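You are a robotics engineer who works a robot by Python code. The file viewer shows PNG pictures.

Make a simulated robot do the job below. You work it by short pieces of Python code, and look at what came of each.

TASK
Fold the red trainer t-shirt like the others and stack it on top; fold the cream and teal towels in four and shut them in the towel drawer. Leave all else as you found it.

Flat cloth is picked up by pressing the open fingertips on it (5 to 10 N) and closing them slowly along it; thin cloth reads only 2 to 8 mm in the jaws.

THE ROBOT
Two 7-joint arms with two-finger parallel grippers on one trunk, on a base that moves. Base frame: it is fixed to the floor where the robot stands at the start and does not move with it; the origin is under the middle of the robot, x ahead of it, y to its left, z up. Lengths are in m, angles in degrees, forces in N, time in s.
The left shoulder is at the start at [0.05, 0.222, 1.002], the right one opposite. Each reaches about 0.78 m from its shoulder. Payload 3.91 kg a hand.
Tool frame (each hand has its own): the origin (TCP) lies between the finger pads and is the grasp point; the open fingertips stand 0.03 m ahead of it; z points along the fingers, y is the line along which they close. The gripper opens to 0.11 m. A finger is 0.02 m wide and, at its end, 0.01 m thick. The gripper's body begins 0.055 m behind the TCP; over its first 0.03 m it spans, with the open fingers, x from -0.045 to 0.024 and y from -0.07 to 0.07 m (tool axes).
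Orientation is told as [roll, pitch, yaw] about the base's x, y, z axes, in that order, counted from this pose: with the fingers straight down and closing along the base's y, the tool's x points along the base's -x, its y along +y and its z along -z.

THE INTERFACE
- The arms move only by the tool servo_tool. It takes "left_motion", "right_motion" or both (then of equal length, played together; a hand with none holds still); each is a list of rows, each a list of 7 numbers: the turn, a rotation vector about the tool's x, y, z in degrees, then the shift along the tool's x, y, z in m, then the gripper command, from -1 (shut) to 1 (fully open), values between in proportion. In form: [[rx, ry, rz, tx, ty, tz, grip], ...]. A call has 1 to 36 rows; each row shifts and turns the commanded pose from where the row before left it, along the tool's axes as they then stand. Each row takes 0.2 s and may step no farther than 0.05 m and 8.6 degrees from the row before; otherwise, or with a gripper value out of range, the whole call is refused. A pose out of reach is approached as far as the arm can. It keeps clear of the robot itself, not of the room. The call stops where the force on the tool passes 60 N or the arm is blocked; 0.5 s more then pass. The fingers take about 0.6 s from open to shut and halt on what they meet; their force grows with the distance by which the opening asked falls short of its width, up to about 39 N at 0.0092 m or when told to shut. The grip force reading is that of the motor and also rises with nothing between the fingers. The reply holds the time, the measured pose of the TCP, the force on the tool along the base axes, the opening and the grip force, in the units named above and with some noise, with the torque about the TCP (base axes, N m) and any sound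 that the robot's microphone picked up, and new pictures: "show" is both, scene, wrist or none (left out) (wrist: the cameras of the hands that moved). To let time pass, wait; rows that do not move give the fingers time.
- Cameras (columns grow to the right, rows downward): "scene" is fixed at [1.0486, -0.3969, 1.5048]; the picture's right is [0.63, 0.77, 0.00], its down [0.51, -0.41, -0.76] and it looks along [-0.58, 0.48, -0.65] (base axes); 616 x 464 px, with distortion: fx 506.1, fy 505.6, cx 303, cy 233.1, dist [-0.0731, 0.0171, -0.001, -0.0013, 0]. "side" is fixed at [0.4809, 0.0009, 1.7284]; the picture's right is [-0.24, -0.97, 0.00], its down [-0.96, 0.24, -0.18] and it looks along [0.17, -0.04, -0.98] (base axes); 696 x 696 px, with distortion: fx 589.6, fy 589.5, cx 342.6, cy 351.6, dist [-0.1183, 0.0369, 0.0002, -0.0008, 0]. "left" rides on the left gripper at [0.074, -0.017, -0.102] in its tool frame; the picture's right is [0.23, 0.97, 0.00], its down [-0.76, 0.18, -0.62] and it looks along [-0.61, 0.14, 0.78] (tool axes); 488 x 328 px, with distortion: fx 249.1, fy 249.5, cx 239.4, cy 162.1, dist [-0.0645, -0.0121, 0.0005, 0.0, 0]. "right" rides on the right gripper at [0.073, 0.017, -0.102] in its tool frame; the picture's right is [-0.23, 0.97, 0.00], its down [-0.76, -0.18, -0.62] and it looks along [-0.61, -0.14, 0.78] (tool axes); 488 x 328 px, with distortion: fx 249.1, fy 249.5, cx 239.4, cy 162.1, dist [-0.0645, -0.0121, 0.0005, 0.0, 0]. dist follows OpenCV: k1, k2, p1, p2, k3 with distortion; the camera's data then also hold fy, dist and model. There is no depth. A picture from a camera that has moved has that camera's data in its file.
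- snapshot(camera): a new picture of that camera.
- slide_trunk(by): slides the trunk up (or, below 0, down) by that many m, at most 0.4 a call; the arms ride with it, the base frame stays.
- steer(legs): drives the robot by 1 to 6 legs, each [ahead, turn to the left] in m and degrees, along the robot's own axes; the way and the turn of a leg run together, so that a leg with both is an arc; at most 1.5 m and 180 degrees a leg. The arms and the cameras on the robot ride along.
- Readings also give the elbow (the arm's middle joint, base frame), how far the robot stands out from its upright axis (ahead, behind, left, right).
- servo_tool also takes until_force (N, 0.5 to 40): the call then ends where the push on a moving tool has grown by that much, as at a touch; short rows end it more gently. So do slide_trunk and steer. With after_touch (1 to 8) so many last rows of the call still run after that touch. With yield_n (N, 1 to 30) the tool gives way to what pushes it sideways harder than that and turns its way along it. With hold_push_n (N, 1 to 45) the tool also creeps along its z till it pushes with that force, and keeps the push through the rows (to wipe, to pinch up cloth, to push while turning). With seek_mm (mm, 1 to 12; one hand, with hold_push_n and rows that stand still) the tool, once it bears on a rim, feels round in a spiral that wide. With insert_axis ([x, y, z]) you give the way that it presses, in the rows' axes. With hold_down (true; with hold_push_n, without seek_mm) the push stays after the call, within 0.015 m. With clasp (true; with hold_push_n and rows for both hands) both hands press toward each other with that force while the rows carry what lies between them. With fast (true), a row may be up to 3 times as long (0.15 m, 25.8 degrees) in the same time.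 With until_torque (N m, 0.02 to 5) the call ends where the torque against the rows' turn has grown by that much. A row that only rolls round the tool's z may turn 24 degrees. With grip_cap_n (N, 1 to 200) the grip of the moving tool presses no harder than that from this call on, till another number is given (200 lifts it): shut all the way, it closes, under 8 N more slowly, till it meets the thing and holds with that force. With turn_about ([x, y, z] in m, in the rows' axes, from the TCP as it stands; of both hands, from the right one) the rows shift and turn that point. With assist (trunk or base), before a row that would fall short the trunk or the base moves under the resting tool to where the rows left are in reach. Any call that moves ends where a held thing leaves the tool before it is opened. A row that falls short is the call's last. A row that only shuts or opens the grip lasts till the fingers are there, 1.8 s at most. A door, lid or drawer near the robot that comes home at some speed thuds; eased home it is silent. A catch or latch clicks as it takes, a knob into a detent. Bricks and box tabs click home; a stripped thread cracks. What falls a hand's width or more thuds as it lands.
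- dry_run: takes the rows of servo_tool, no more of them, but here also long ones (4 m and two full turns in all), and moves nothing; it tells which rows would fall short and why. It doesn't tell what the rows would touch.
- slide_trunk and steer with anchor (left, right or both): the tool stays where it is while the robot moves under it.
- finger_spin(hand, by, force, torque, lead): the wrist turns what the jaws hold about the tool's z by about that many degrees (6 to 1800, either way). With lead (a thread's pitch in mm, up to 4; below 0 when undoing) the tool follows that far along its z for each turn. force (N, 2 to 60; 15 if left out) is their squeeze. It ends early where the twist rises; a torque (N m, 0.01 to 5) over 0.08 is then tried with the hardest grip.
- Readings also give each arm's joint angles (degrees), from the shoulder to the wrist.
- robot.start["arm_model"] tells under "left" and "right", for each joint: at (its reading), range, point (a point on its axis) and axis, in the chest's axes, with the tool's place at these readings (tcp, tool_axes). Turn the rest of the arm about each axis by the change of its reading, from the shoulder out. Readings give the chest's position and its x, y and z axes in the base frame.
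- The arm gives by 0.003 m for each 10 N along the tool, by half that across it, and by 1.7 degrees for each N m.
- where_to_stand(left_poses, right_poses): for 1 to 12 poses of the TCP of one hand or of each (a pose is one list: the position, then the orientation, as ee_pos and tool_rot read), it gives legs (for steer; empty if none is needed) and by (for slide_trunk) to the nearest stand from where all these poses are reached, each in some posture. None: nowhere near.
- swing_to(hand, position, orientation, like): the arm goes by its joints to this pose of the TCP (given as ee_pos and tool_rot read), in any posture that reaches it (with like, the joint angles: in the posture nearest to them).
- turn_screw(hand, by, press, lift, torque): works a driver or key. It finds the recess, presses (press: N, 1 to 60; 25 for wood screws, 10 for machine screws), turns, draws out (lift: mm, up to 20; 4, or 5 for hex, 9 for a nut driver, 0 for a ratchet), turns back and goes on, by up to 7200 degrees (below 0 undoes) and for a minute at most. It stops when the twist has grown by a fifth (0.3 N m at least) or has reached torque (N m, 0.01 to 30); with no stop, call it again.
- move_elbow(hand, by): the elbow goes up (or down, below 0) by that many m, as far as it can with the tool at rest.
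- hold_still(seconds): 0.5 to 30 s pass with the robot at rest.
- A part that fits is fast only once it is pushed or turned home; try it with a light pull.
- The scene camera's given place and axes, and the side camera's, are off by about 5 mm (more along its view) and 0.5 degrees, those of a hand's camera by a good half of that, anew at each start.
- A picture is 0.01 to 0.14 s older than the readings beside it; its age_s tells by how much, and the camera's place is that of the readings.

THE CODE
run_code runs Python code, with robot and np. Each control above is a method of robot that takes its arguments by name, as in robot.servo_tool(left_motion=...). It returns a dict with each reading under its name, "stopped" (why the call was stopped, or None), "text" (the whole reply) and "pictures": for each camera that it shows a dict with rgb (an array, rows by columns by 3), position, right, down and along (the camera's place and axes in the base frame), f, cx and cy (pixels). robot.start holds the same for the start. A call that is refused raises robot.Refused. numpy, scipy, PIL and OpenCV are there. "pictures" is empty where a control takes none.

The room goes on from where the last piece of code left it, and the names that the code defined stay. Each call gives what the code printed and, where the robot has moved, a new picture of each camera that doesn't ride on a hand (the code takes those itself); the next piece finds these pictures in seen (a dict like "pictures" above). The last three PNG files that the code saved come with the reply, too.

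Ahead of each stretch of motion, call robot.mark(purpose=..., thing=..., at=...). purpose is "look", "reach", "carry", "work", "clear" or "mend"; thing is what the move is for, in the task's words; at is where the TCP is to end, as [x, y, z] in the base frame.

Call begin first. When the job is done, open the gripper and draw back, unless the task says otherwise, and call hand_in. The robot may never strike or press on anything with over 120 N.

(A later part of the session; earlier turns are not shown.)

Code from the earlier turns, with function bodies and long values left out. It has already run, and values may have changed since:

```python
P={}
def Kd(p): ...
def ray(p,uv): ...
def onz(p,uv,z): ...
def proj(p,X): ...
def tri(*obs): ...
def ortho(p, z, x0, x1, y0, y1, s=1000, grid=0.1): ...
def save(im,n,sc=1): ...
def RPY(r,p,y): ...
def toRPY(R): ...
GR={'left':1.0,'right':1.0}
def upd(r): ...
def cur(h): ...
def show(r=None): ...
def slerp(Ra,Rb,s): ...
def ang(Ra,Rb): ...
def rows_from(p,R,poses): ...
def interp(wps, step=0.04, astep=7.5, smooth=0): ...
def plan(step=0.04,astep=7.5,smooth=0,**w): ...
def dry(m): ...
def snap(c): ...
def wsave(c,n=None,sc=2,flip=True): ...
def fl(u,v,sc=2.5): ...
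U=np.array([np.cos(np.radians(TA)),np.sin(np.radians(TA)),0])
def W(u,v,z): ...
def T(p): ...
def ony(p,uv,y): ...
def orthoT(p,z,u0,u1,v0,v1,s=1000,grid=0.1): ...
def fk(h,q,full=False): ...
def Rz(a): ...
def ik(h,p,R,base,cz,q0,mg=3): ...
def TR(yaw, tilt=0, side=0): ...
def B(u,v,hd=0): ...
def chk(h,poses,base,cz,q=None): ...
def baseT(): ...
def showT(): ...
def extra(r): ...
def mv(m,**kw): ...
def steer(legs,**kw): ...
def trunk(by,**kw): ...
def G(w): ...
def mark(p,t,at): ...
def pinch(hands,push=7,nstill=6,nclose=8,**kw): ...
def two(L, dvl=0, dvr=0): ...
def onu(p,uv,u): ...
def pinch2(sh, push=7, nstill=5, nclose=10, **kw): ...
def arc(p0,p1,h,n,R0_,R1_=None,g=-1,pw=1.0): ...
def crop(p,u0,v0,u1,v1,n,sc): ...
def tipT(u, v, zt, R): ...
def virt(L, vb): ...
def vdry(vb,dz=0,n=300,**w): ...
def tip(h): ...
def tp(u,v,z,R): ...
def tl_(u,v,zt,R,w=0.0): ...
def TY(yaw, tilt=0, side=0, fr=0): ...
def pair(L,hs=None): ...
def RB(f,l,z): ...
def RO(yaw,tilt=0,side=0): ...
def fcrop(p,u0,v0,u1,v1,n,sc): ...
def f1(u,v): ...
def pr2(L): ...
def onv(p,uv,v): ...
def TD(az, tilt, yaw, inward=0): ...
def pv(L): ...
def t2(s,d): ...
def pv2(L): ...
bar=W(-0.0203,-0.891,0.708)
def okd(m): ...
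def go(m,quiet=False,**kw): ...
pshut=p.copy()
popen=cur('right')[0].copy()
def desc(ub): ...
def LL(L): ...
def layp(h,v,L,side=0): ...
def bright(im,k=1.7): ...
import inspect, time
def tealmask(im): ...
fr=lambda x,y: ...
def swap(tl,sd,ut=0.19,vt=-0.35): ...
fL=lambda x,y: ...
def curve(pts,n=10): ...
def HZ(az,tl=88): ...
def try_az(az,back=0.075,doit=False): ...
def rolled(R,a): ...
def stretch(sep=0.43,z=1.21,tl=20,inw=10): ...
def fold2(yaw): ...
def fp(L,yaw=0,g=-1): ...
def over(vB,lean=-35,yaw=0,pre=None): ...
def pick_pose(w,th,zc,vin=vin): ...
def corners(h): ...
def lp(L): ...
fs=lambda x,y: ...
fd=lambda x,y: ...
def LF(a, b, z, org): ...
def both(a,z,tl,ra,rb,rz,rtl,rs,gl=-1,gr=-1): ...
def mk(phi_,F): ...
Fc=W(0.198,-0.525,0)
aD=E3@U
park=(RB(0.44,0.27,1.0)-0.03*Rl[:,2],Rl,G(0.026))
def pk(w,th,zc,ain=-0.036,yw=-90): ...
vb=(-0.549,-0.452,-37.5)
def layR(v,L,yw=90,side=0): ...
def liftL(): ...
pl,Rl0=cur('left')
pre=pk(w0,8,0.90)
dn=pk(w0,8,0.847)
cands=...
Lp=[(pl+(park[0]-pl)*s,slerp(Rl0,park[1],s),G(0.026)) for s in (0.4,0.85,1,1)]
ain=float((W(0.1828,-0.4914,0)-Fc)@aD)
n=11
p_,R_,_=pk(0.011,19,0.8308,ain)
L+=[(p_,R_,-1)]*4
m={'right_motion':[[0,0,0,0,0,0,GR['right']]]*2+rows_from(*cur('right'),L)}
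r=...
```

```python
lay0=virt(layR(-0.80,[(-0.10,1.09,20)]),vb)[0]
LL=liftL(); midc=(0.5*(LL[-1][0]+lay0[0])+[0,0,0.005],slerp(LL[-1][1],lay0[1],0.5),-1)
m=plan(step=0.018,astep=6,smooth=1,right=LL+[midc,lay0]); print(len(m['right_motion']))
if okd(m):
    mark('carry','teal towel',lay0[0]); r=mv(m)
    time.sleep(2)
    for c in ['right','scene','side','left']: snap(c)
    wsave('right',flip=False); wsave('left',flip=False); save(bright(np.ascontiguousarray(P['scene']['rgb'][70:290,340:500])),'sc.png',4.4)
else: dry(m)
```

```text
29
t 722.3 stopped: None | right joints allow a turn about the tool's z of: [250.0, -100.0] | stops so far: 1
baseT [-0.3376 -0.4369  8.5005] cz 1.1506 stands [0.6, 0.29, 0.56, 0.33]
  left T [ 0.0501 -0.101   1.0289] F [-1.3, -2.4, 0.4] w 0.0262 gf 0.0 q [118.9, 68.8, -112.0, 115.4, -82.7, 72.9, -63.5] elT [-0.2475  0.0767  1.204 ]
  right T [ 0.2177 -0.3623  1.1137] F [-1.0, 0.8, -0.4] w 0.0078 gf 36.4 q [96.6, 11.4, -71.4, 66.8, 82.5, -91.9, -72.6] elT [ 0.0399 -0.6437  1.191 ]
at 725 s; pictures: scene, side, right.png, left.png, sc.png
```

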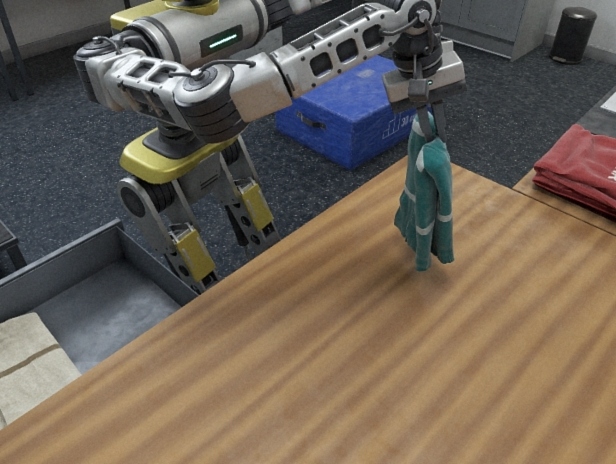

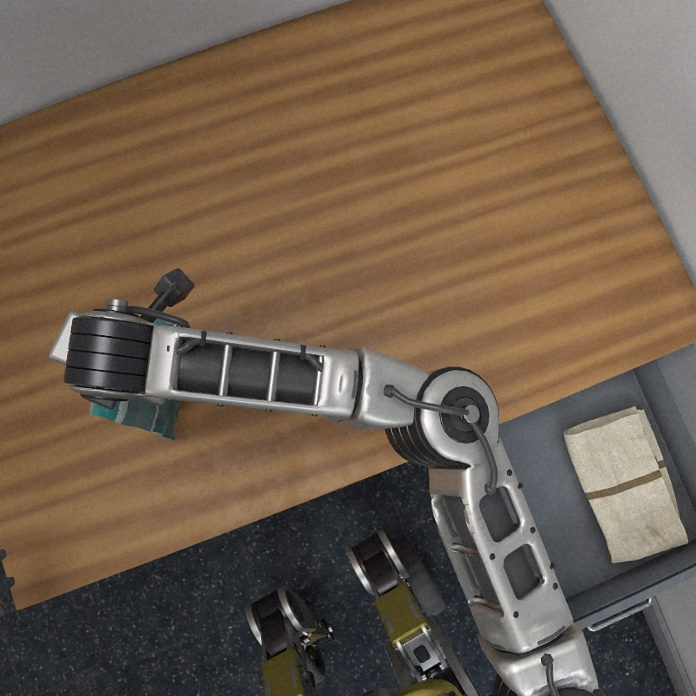

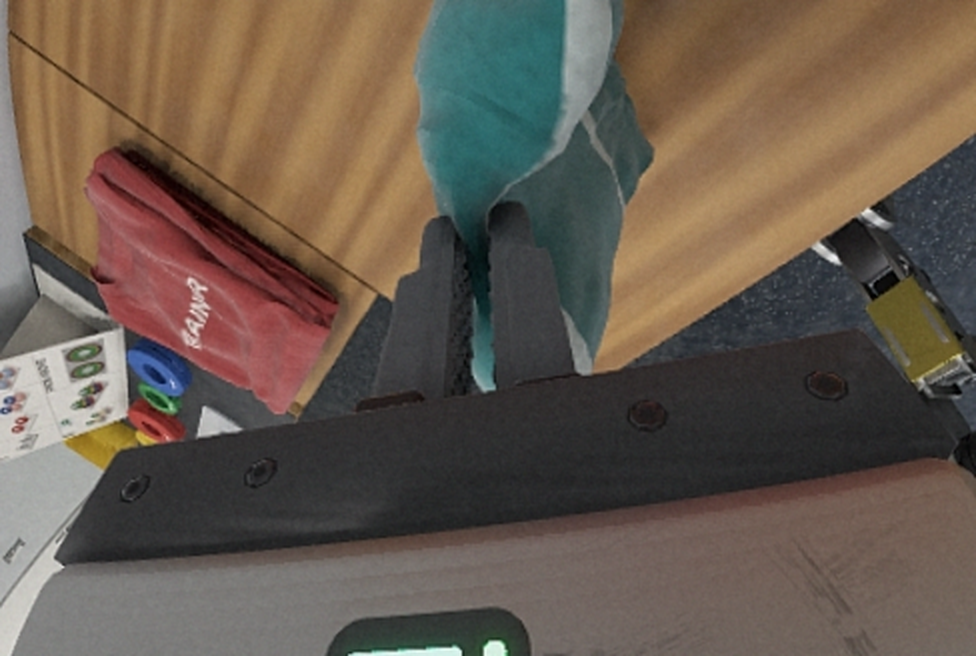

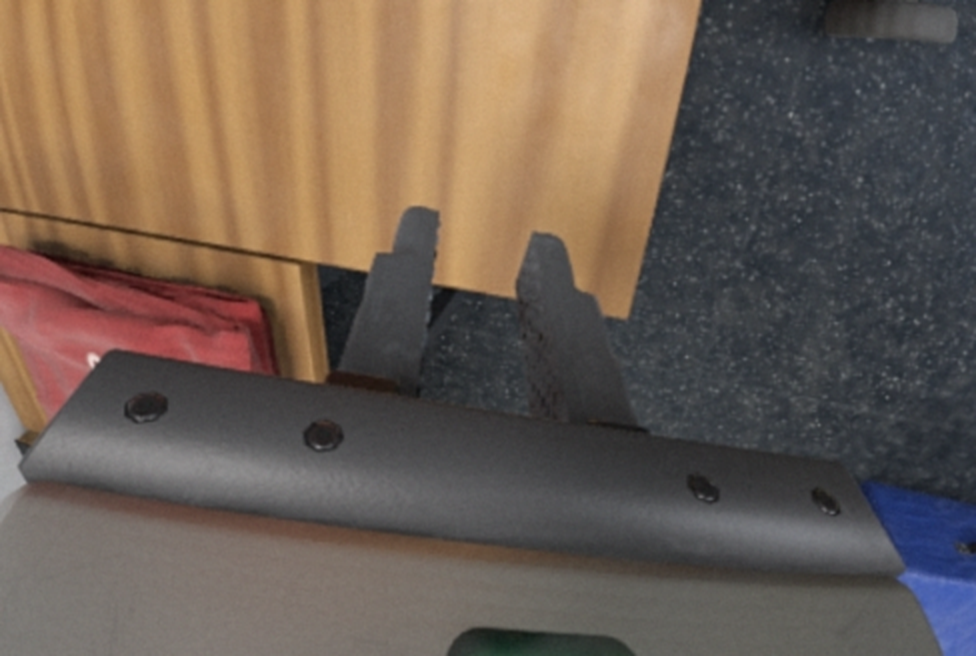

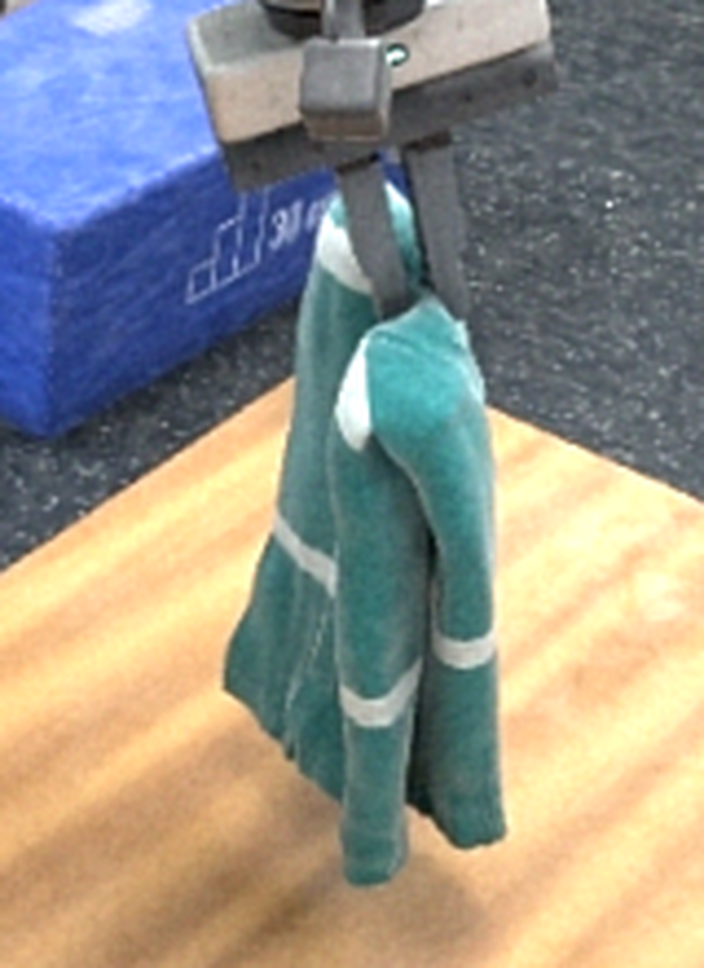

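```python
mark('carry','teal towel',W(-0.11,-0.80,1.11))
r=steer([[-0.215,-8],[0,-38]]); print(r['stopped'])
upd(robot.hold_still(seconds=3))
for c in ['right','scene','side']: snap(c)
wsave('right',flip=False); save(orthoT(P['side'],0.70,-0.4,0.1,-1.15,-0.6,1600),'o.png'); crop(P['scene'],0,100,260,420,'sc.png',3)
```

```text
t 729.2 stopped: None | stops so far: 1
baseT [ -0.554   -0.4537 -37.1995] cz 1.1506 stands [0.6, 0.29, 0.56, 0.33]
  left T [-0.0463 -0.4955  1.0286] F [-2.7, -1.7, 1.4] w 0.0262 gf 0.0 q [118.8, 68.8, -112.0, 115.5, -82.8, 72.8, -63.4] elT [-0.1263 -0.1588  1.204 ]
  right T [-0.1158 -0.7978  1.114 ] F [-0.5, 0.0, -0.5] w 0.0078 gf 35.9 q [96.7, 11.4, -71.4, 66.9, 82.3, -92.0, -72.4] elT [-0.441  -0.8677  1.191 ]
None
at 733 s; pictures: scene, side, right.png, o.png, sc.png
```

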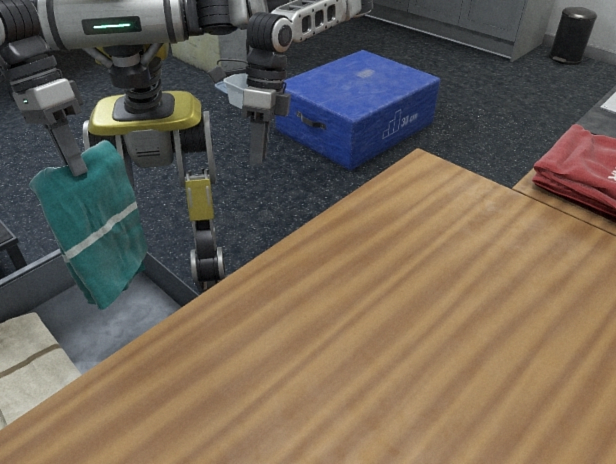

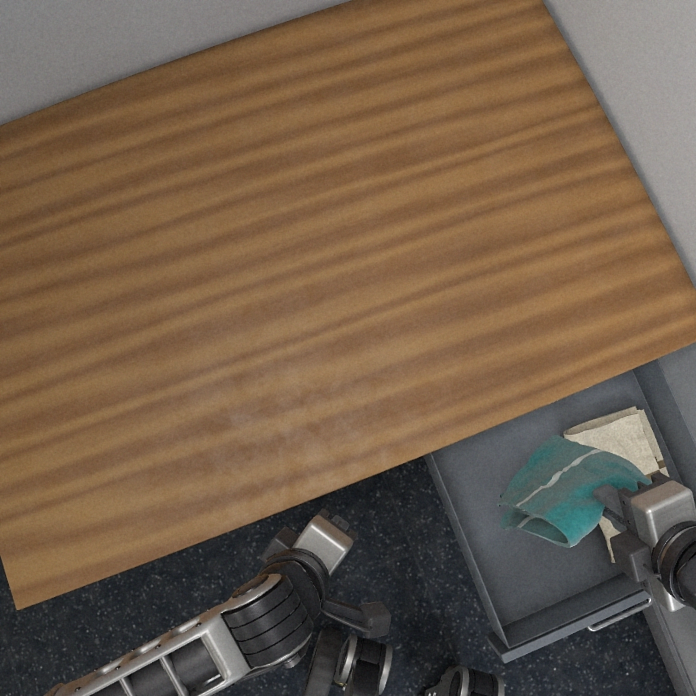

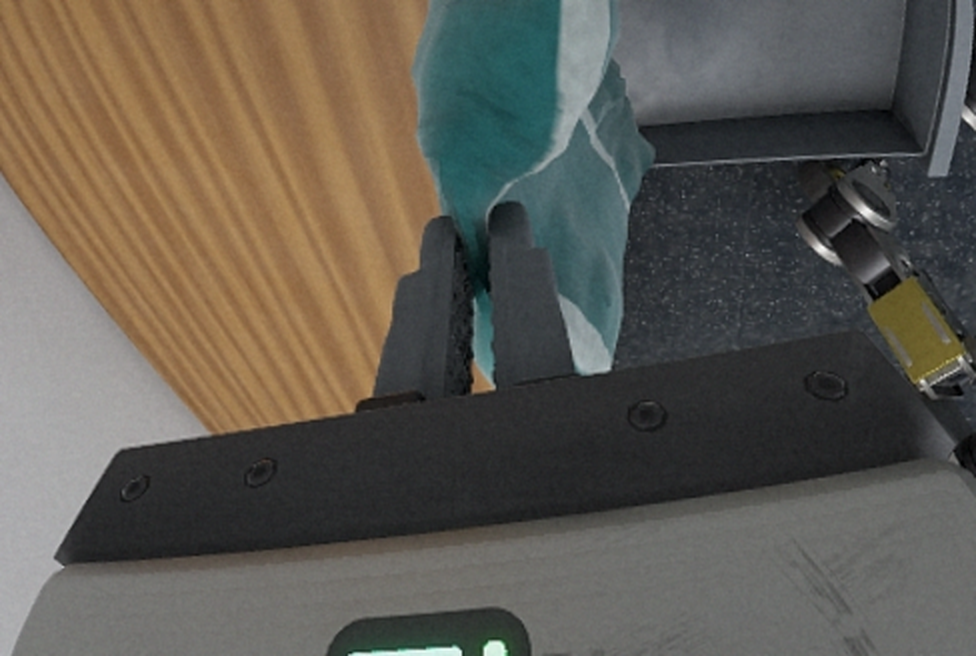

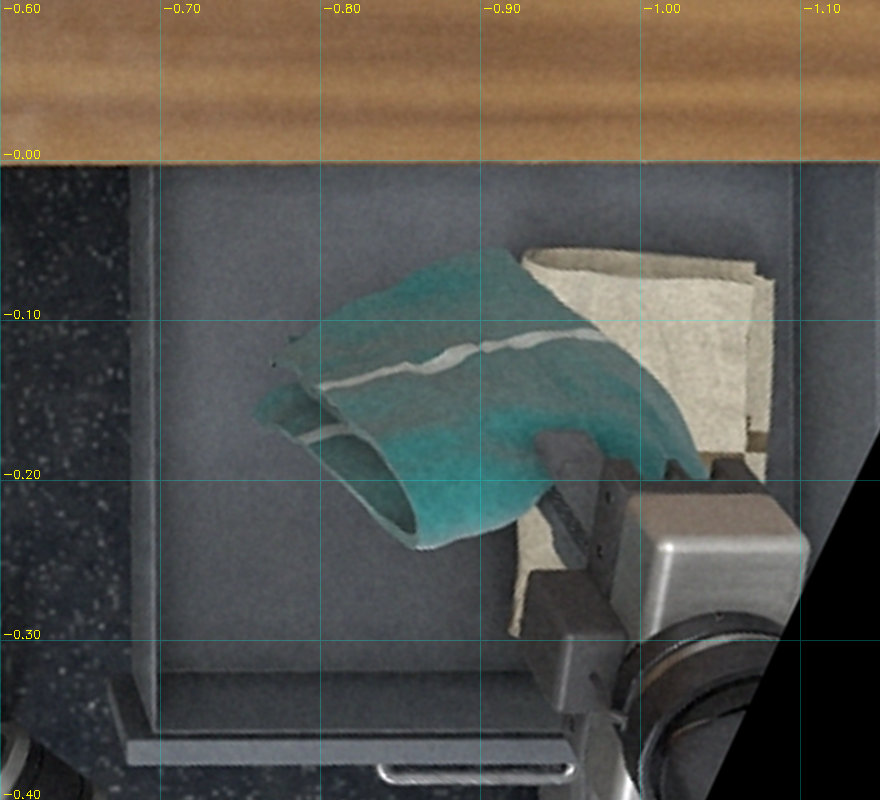

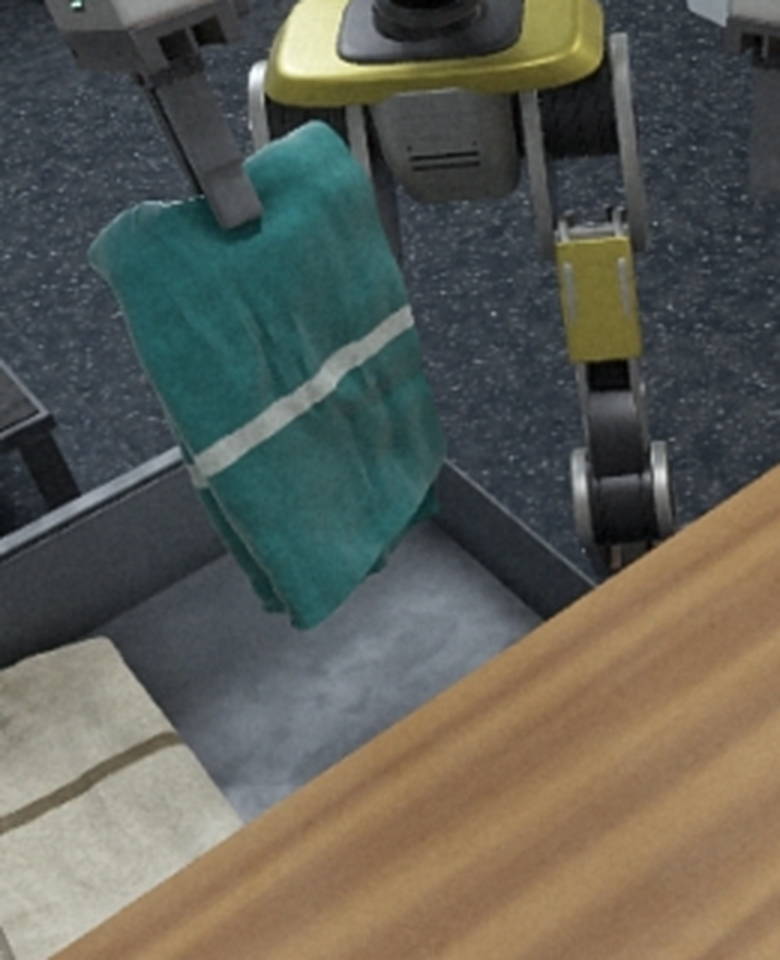

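```python
so=lambda x,y: proj(P['side'],W(0.1-y/1600,-0.6-x/1600,0.70))
ss=lambda x,y:(x/3-0.5,y/3+99.5)
print(T(tip('right')))
for n,a,b in [('top right',(305,628),(505,250)),('top left',(443,462),(275,360)),('bot left',(437,512),(253,413)),('stripe l',(411,315),(318,388)),('stripe r',(195,468),(598,335))]:
    X,e=tri((P['scene'],ss(*a)),(P['side'],so(*b))); print(n,T(X),e)
print(T(tri((P['right'],(653/2,155/2)),(P['side'],so(253,413)))[0]))
```

```text
[-0.1058 -0.7975  1.0859]
top right [-0.0401 -0.8537  0.8826] [0.0032, 0.0032]
top left [-0.0943 -0.732   0.8882] [0.0006, 0.0006]
bot left [-0.1327 -0.7318  0.8196] [0.0028, 0.0028]
stripe l [-0.0891 -0.7282  0.9993] [0.0019, 0.0019]
stripe r [-0.0704 -0.8628  0.9866] [0.0074, 0.0074]
[-0.1335 -0.7259  0.8499]
at 733 s; pictures: none, as the robot has not moved
```

```python
def lay2(L,v=-0.808): return [(tp(u,v,z,TR(90+dy,tl)),TR(90+dy,tl),-1) for u,z,tl,dy in L]
LA=lay2([(-0.09,1.02,26,-10),(-0.07,0.965,32,-15),(-0.058,0.938,35,-15),(-0.095,0.922,34,-13),(-0.135,0.903,31,-10),(-0.18,0.870,27,-6)])
LBB=lay2([(-0.228,0.82,19,-3),(-0.265,0.765,11,0),(-0.285,0.722,4,0)])
if okd(plan(step=0.03,right=LA+LBB)):
    mark('carry','teal towel',LBB[-1][0]); r=mv(plan(step=0.02,right=LA))
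    for c in ['right','scene','side']: snap(c)
    wsave('right',flip=False); save(bright(orthoT(P['side'],0.70,-0.4,0.1,-1.15,-0.6,1600)),'o.png'); save(bright(np.ascontiguousarray(P['scene']['rgb'][190:420,0:230])),'sc.png',4)
else: dry(plan(step=0.03,right=LA+LBB))
```

```text
t 736.9 stopped: None | right joints allow a turn about the tool's z of: [280.0, -130.0] | stops so far: 1
baseT [ -0.554   -0.4537 -37.1995] cz 1.1512 stands [0.54, 0.29, 0.56, 0.43]
  left T [-0.0464 -0.4956  1.0286] F [-1.9, -0.3, 0.7] w 0.0262 gf 0.0 q [118.7, 68.8, -112.0, 115.5, -82.9, 72.7, -63.4] elT [-0.1263 -0.1588  1.205 ]
  right T [-0.1944 -0.8079  0.8967] F [0.9, 0.2, -0.3] w 0.0074 gf 35.2 q [70.4, 33.7, -81.0, 100.0, 60.5, -66.8, -53.7] elT [-0.5447 -0.9245  1.068 ]
at 738 s; pictures: scene, side, right.png, o.png, sc.png
```

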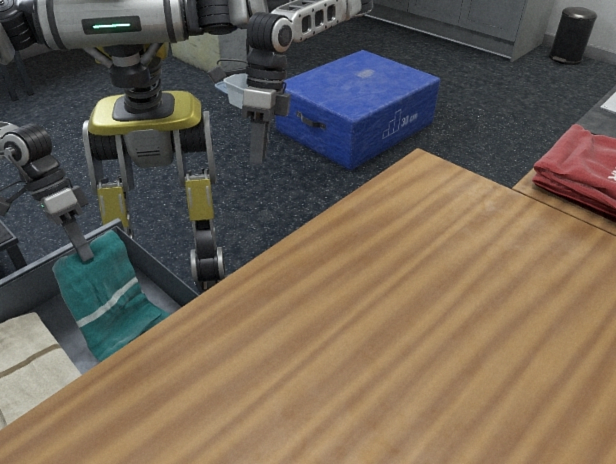

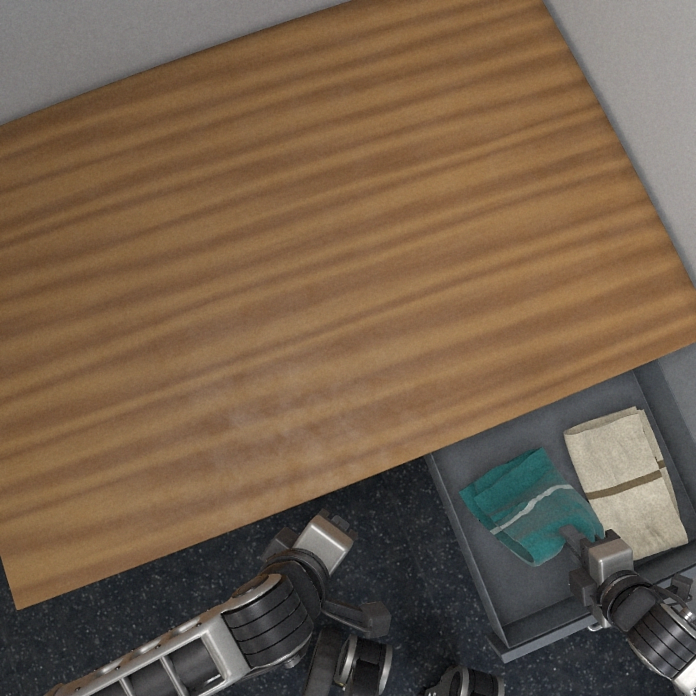

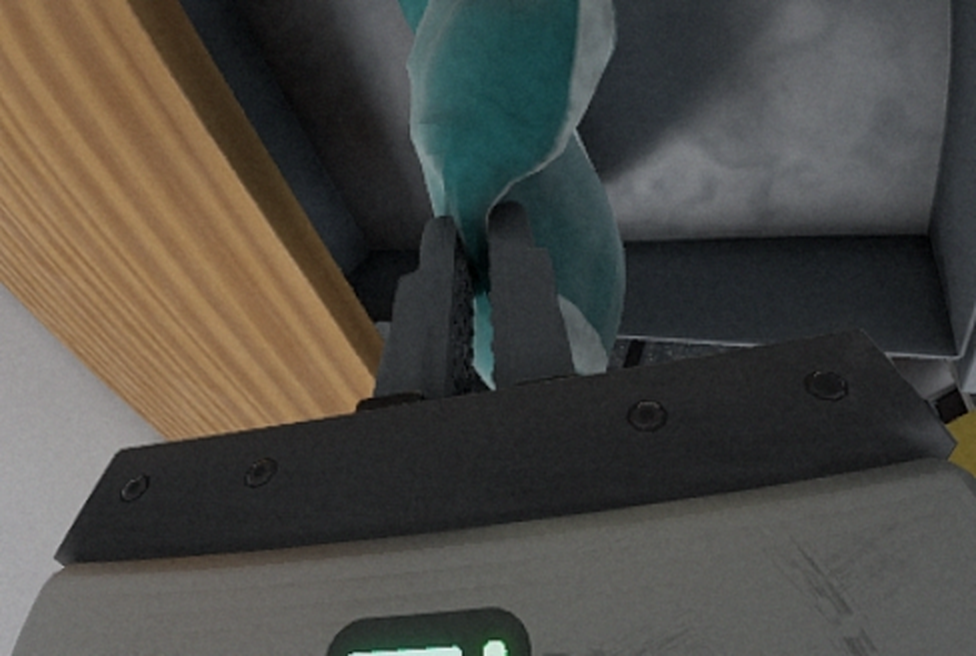

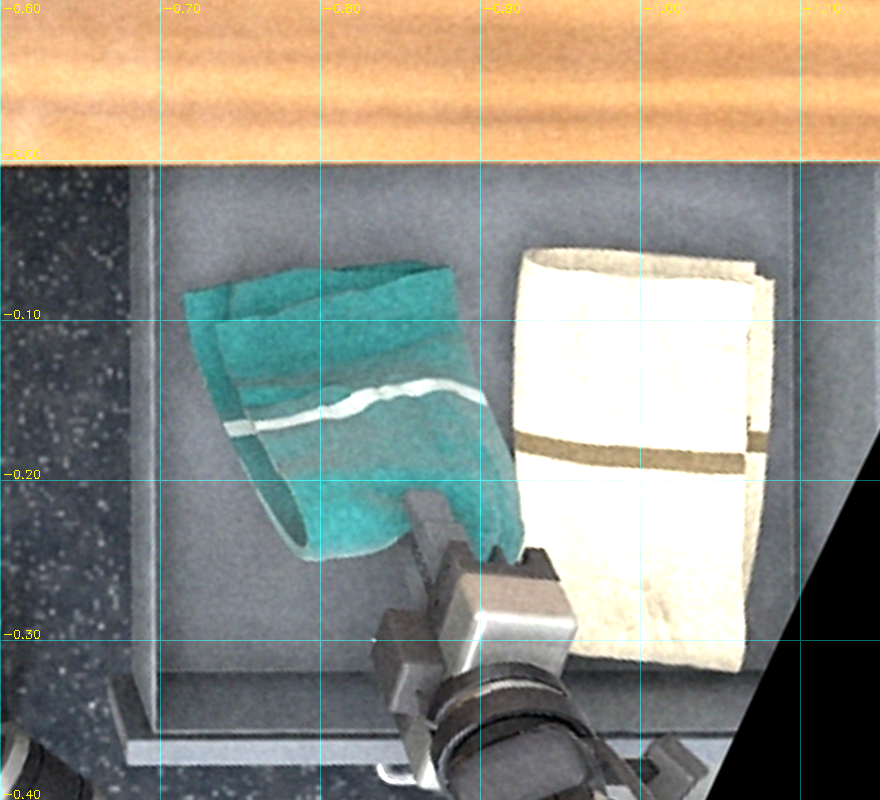

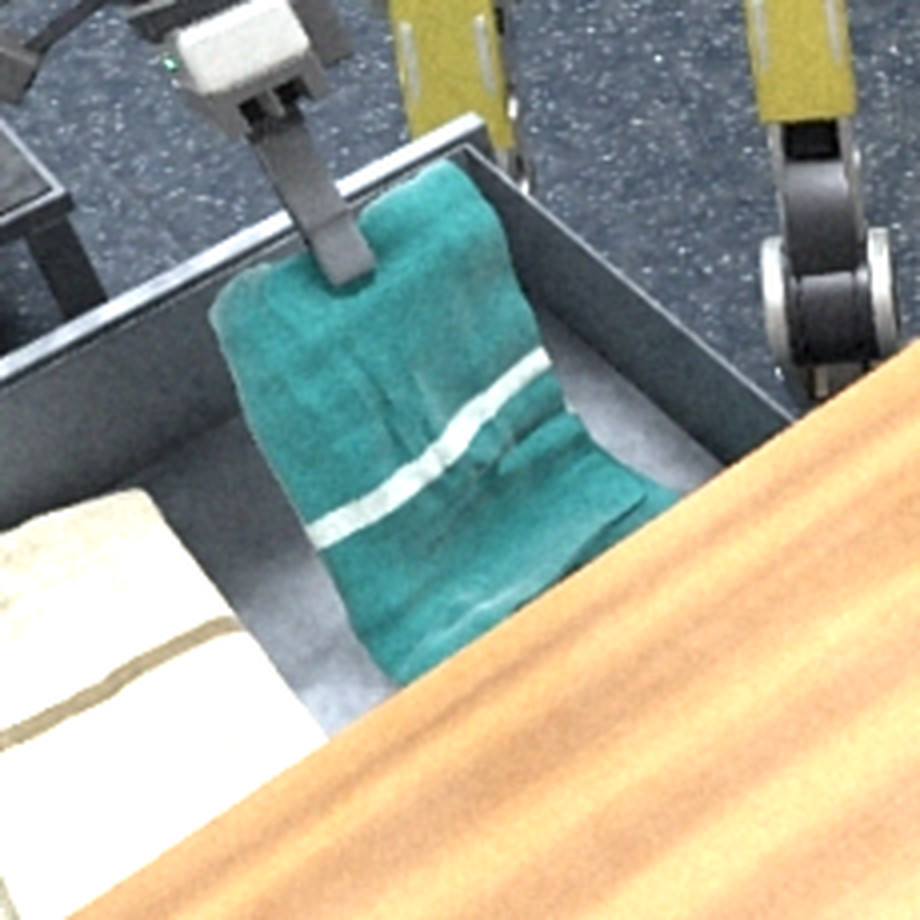

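```python
LBB=lay2([(-0.228,0.822,19,-3),(-0.265,0.768,11,0),(-0.283,0.737,6,2),(-0.289,0.721,3,3)],v=-0.811)
m=plan(step=0.014,right=LBB)
if okd(m):
    r=mv(m)
    for c in ['right','scene','side']: snap(c)
    wsave('right',flip=False); save(orthoT(P['side'],0.705,-0.4,0.1,-1.15,-0.6,1600),'o.png'); save(bright(np.ascontiguousarray(P['scene']['rgb'][190:420,0:230])),'sc.png',4)
else: dry(m)
```

```text
t 741.0 stopped: None | right joints allow a turn about the tool's z of: [290.0, -110.0] | stops so far: 1
baseT [ -0.554   -0.4537 -37.1995] cz 1.1512 stands [0.48, 0.29, 0.56, 0.43]
  left T [-0.0464 -0.4956  1.0286] F [-1.9, -0.3, 0.7] w 0.0262 gf 0.1 q [118.7, 68.8, -112.0, 115.5, -82.9, 72.7, -63.4] elT [-0.1263 -0.1588  1.205 ]
  right T [-0.29   -0.812   0.7511] F [0.3, 0.3, -0.2] w 0.0072 gf 34.3 q [62.3, 33.0, -92.5, 91.9, 63.8, -71.3, -66.9] elT [-0.5544 -0.9132  1.029 ]
at 741 s; pictures: scene, side, right.png, o.png, sc.png
```

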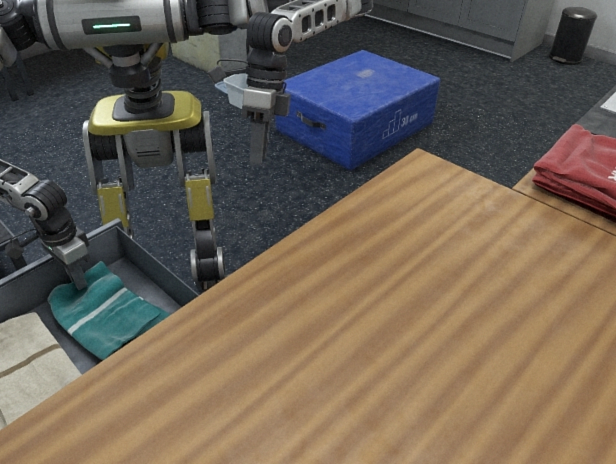

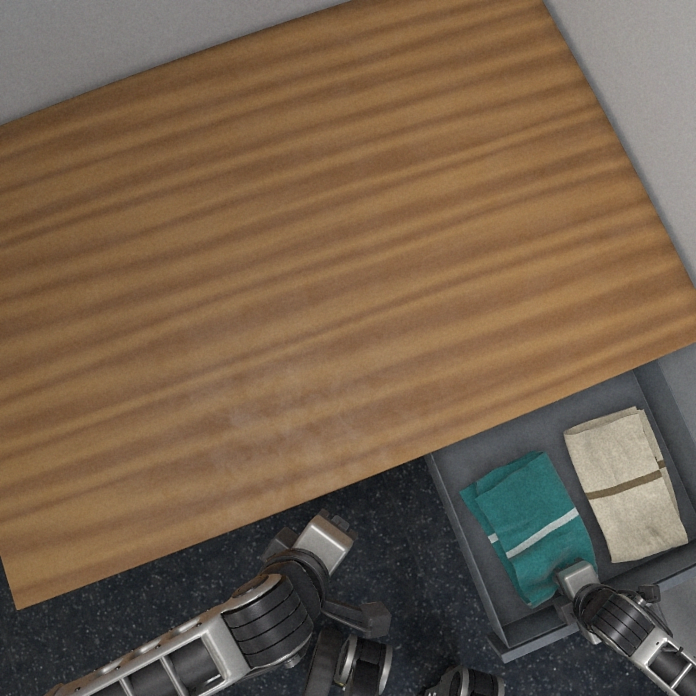

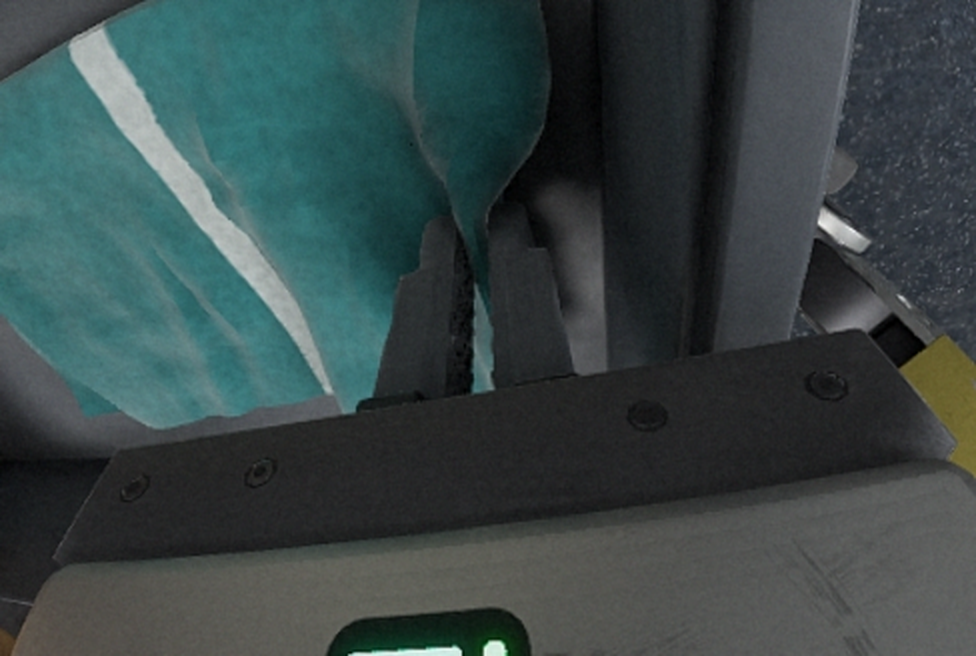

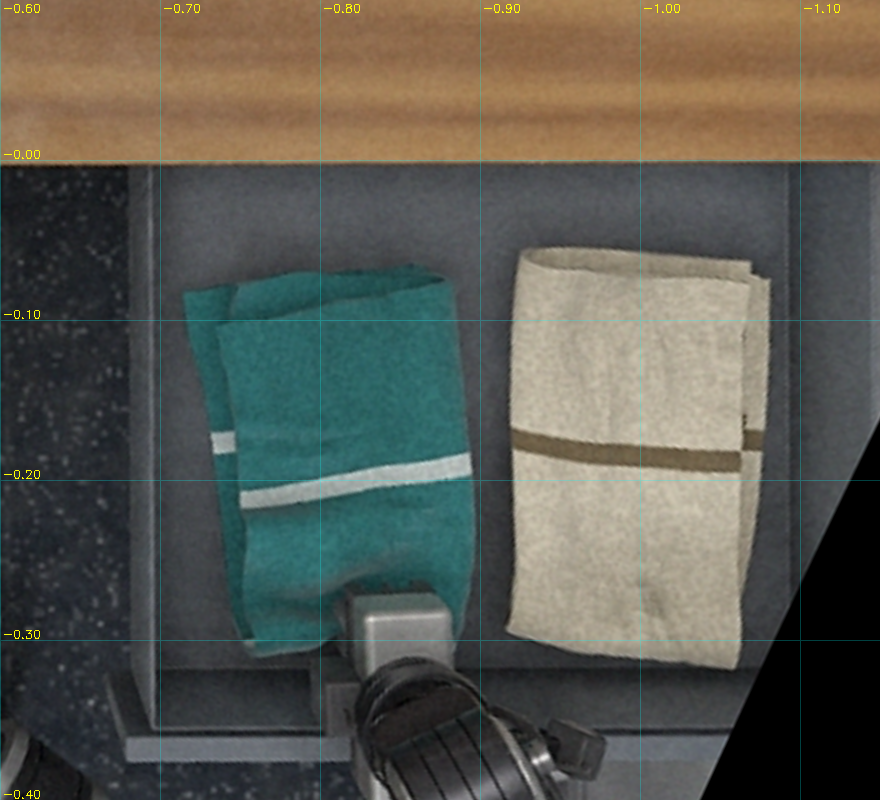

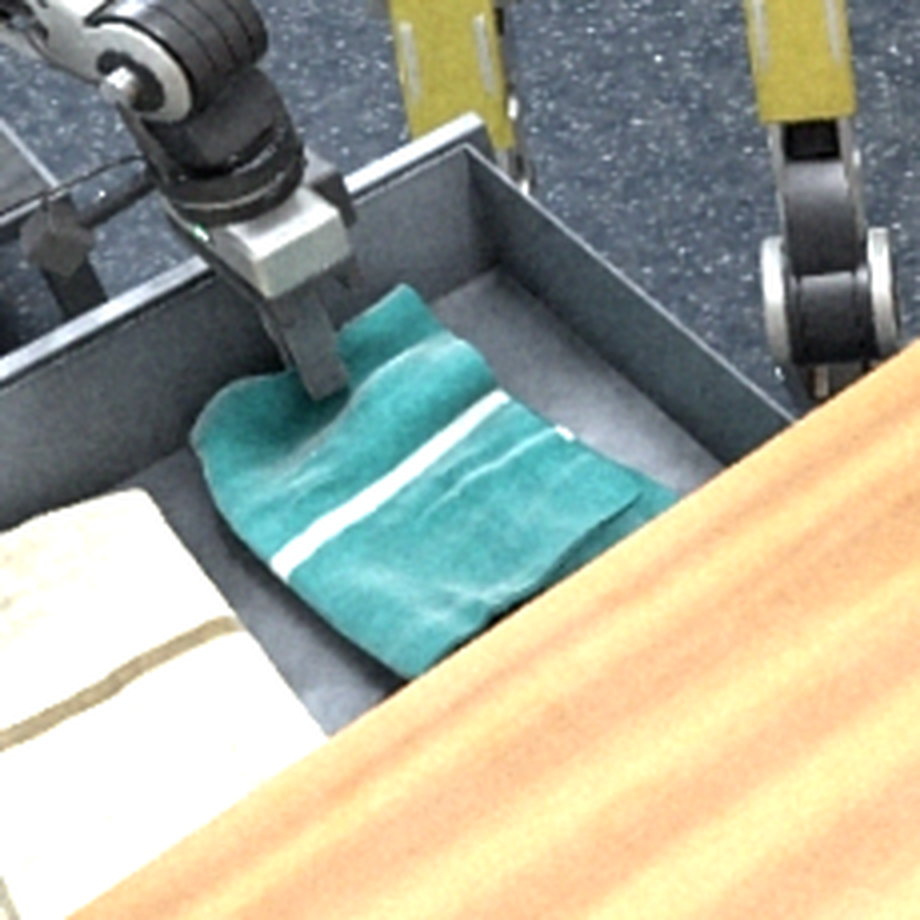

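```python
def rel(u,z,tl,w): R=TR(93,tl); return (tp(u,-0.811,z,R),R,G(w))
L=[rel(-0.288,0.721,2,0.016),rel(-0.286,0.721,2,0.024),rel(-0.286,0.721,2,0.024),rel(-0.287,0.735,2,0.024),rel(-0.287,0.76,2,0.024),rel(-0.287,0.80,4,0.026),rel(-0.295,0.86,10,0.03)]
m=plan(step=0.015,right=L)
if okd(m):
    mark('clear','teal towel',L[-1][0]); r=mv(m)
    for c in ['right','scene','side']: snap(c)
    wsave('right',flip=False); save(orthoT(P['side'],0.705,-0.4,0.1,-1.15,-0.6,1600),'o.png'); save(bright(np.ascontiguousarray(P['scene']['rgb'][190:420,0:230])),'sc.png',4)
else: dry(m)
```

```text
t 744.2 stopped: None | right joints allow a turn about the tool's z of: [250.0, -110.0] | stops so far: 1
baseT [ -0.554   -0.4537 -37.1995] cz 1.1506 stands [0.48, 0.29, 0.56, 0.47]
  left T [-0.0463 -0.4956  1.0285] F [-1.8, -0.7, 1.1] w 0.0262 gf 0.0 q [118.8, 68.8, -112.0, 115.5, -82.8, 72.8, -63.4] elT [-0.1263 -0.1588  1.204 ]
  right T [-0.3001 -0.8111  0.8895] F [-0.8, 0.3, -0.2] w 0.0302 gf 0.0 q [73.6, 43.5, -84.8, 112.3, 71.7, -80.2, -61.5] elT [-0.5893 -0.9432  1.087 ]
at 744 s; pictures: scene, side, right.png, o.png, sc.png
```

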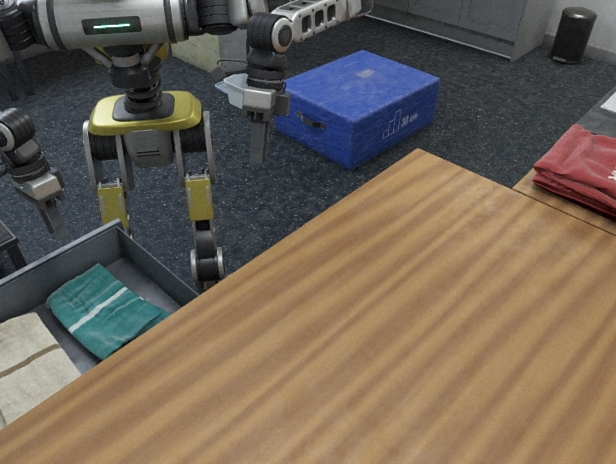

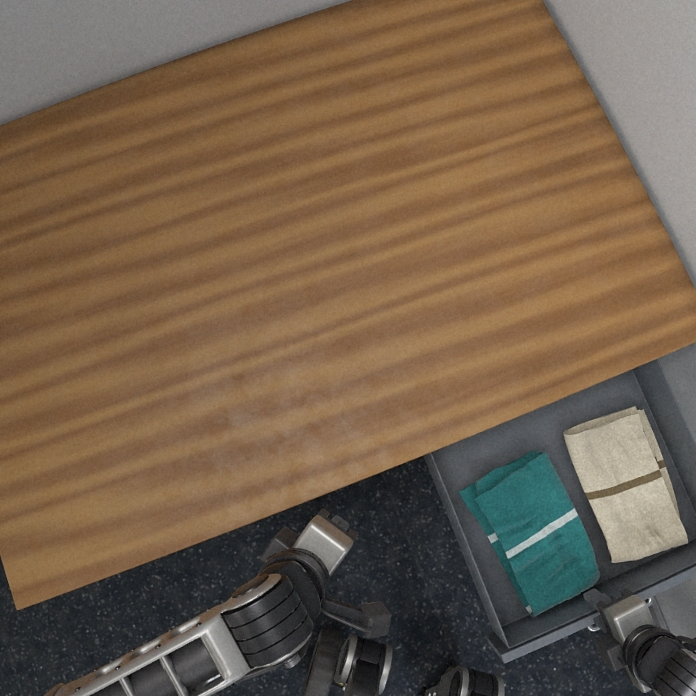

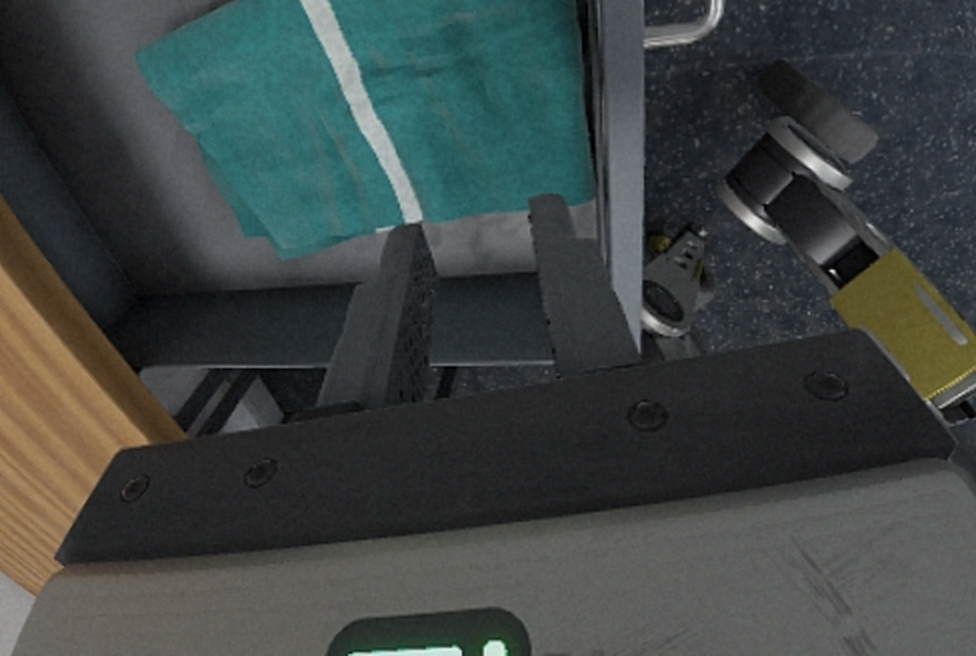

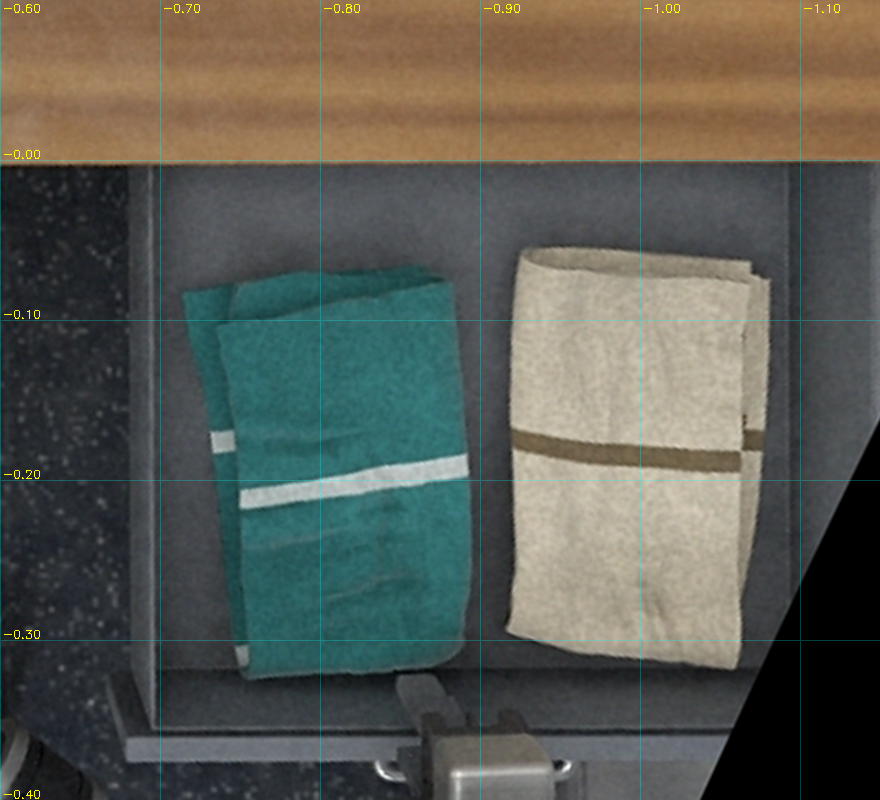

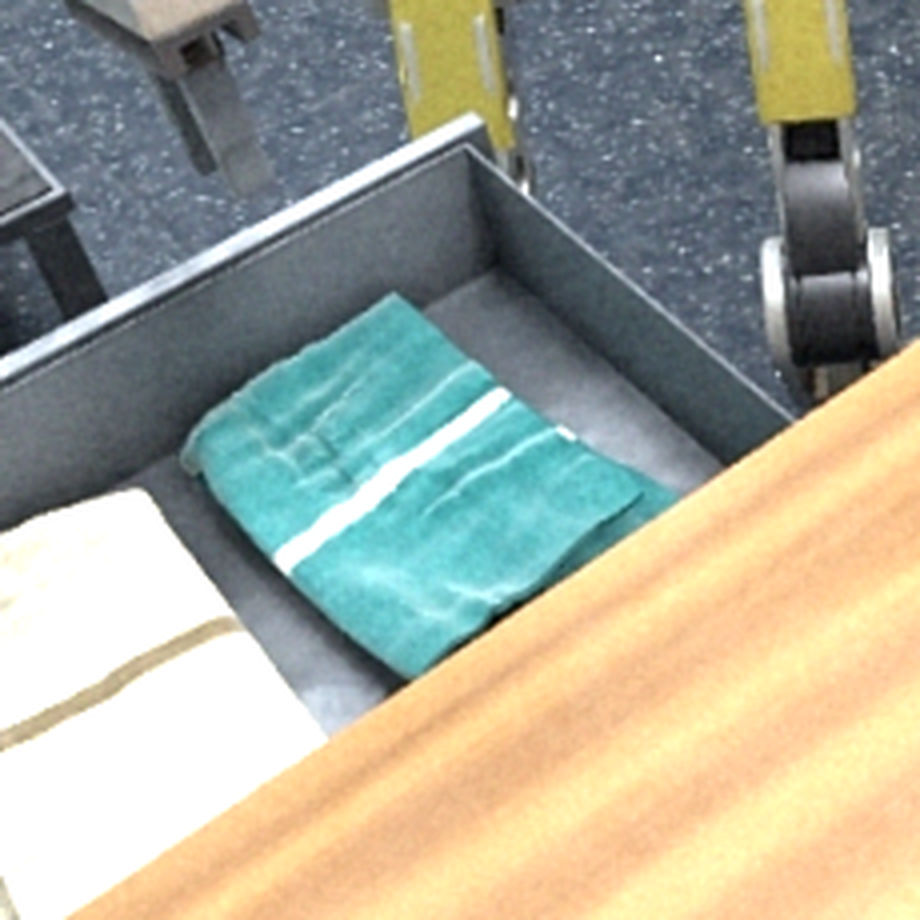

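```python
print(T(bar) if np.ndim(bar) else bar, T(pshut),T(popen))
hb=[T(onz(P['side'],proj(P['side'],W(0.1-y/1600,-0.6-x/1600,0.705)),0.708)) for x,y in [(380,768),(570,768),(410,780),(555,778)]]; print(np.round(hb,3))
Rh=TR(90,48,0)
def shutpath(Rh):
    zt=Rh[:,2]
    A=[(W(-0.385,-0.86,0.86),TR(90,32),G(0.03)),(popen-0.055*zt,Rh,G(0.03)),(popen,Rh,G(0.03))]
    Bq=[(popen+(pshut-popen)*s,Rh,-1) for s in (0.25,0.5,0.75,1.0)]+[(pshut+0.004*U,Rh,-1)]
    return A,Bq
A,Bq=shutpath(Rh)
dry(plan(step=0.04,right=A+Bq))
for dz in (-0.08,-0.15):
    print(dz,robot.dry_run(**plan(step=0.04,right=[(x[0]-[0,0,dz],*x[1:]) for x in A+Bq]))['text'][:200])
```

```text
[-0.0203 -0.891   0.708 ] [-0.0313 -0.8906  0.7169] [-0.392  -0.8923  0.7171]
[[-0.379 -0.837  0.708]
 [-0.379 -0.955  0.708]
 [-0.386 -0.855  0.708]
 [-0.385 -0.946  0.708]]
right hand would fall short: row 21, 22 (row 21: joint 3 at its end (1 is at the shoulder); short by 0.029 m and 0.0 degrees; the last pose is in reach with the trunk moved by -0.2 m; with assist the robot looks for a place from which the rows are in reach)
-0.08 every row is in reach
-0.15 every row is in reach
at 744 s; pictures: scene, side
```

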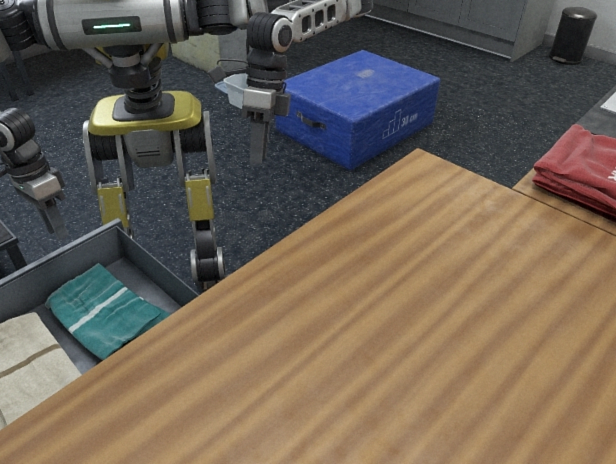

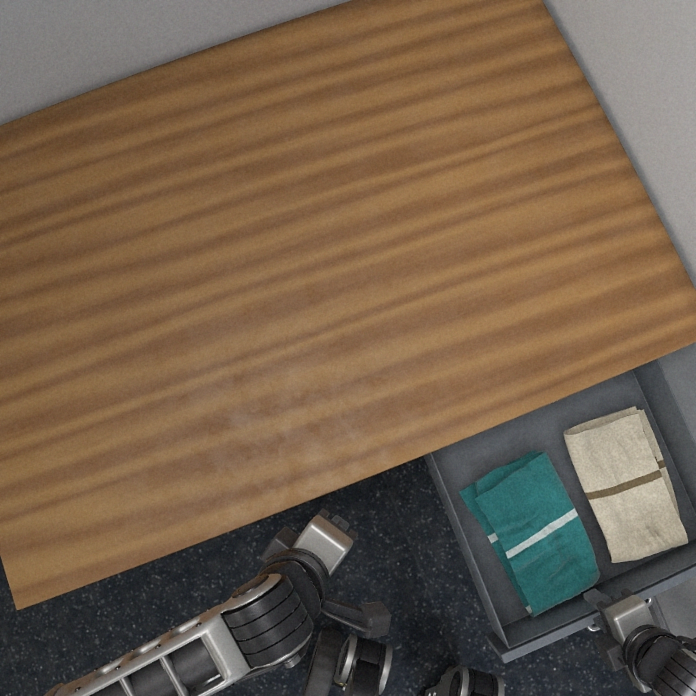

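```python
zt=Rh[:,2]; preh=popen-0.06*zt
L=[(W(-0.37,-0.85,0.885),TR(91,28),G(0.03)),(preh+[0,0,0.09],Rh,G(0.03))]
m=plan(step=0.03,smooth=1,right=L)
if okd(m):
    mark('reach','towel drawer',popen); r=mv(m)
    r=upd(robot.slide_trunk(by=-0.09)); print(r['stopped']); showT()
    for c in ['right','scene','side']: snap(c)
    wsave('right',flip=False)
    A,Bq=shutpath(Rh); dry(plan(step=0.03,right=A[-1:]+Bq))
else: dry(m)
```

```text
t 746.4 stopped: None | right joints allow a turn about the tool's z of: [230.0, -110.0] | stops so far: 1
baseT [ -0.554   -0.4537 -37.1995] cz 1.1506 stands [0.48, 0.29, 0.56, 0.58]
  left T [-0.0464 -0.4956  1.0286] F [-3.0, 0.5, 0.8] w 0.0262 gf 0.0 q [118.8, 68.8, -112.0, 115.5, -82.8, 72.8, -63.4] elT [-0.1263 -0.1588  1.204 ]
  right T [-0.4365 -0.8914  0.848 ] F [-0.5, 1.2, 1.0] w 0.0302 gf 0.1 q [47.6, 89.6, -88.9, 126.2, 34.6, -11.7, -58.0] elT [-0.8174 -0.9051  1.136 ]
None
baseT [ -0.554   -0.4537 -37.1995] cz 1.0609 stands [0.48, 0.29, 0.56, 0.58]
  left T [-0.0466 -0.4958  0.9397] F [-1.5, 1.2, 0.5] w 0.0262 gf 0.2 q [118.9, 68.7, -111.9, 115.5, -82.8, 72.9, -63.4] elT [-0.1263 -0.1588  1.115 ]
  right T [-0.4363 -0.8918  0.7591] F [0.4, 0.3, -0.4] w 0.0302 gf 0.0 q [48.1, 89.7, -89.2, 126.3, 35.1, -11.8, -58.4] elT [-0.8174 -0.9051  1.047 ]
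every row is in reach
at 748 s; pictures: scene, side, right.png
```

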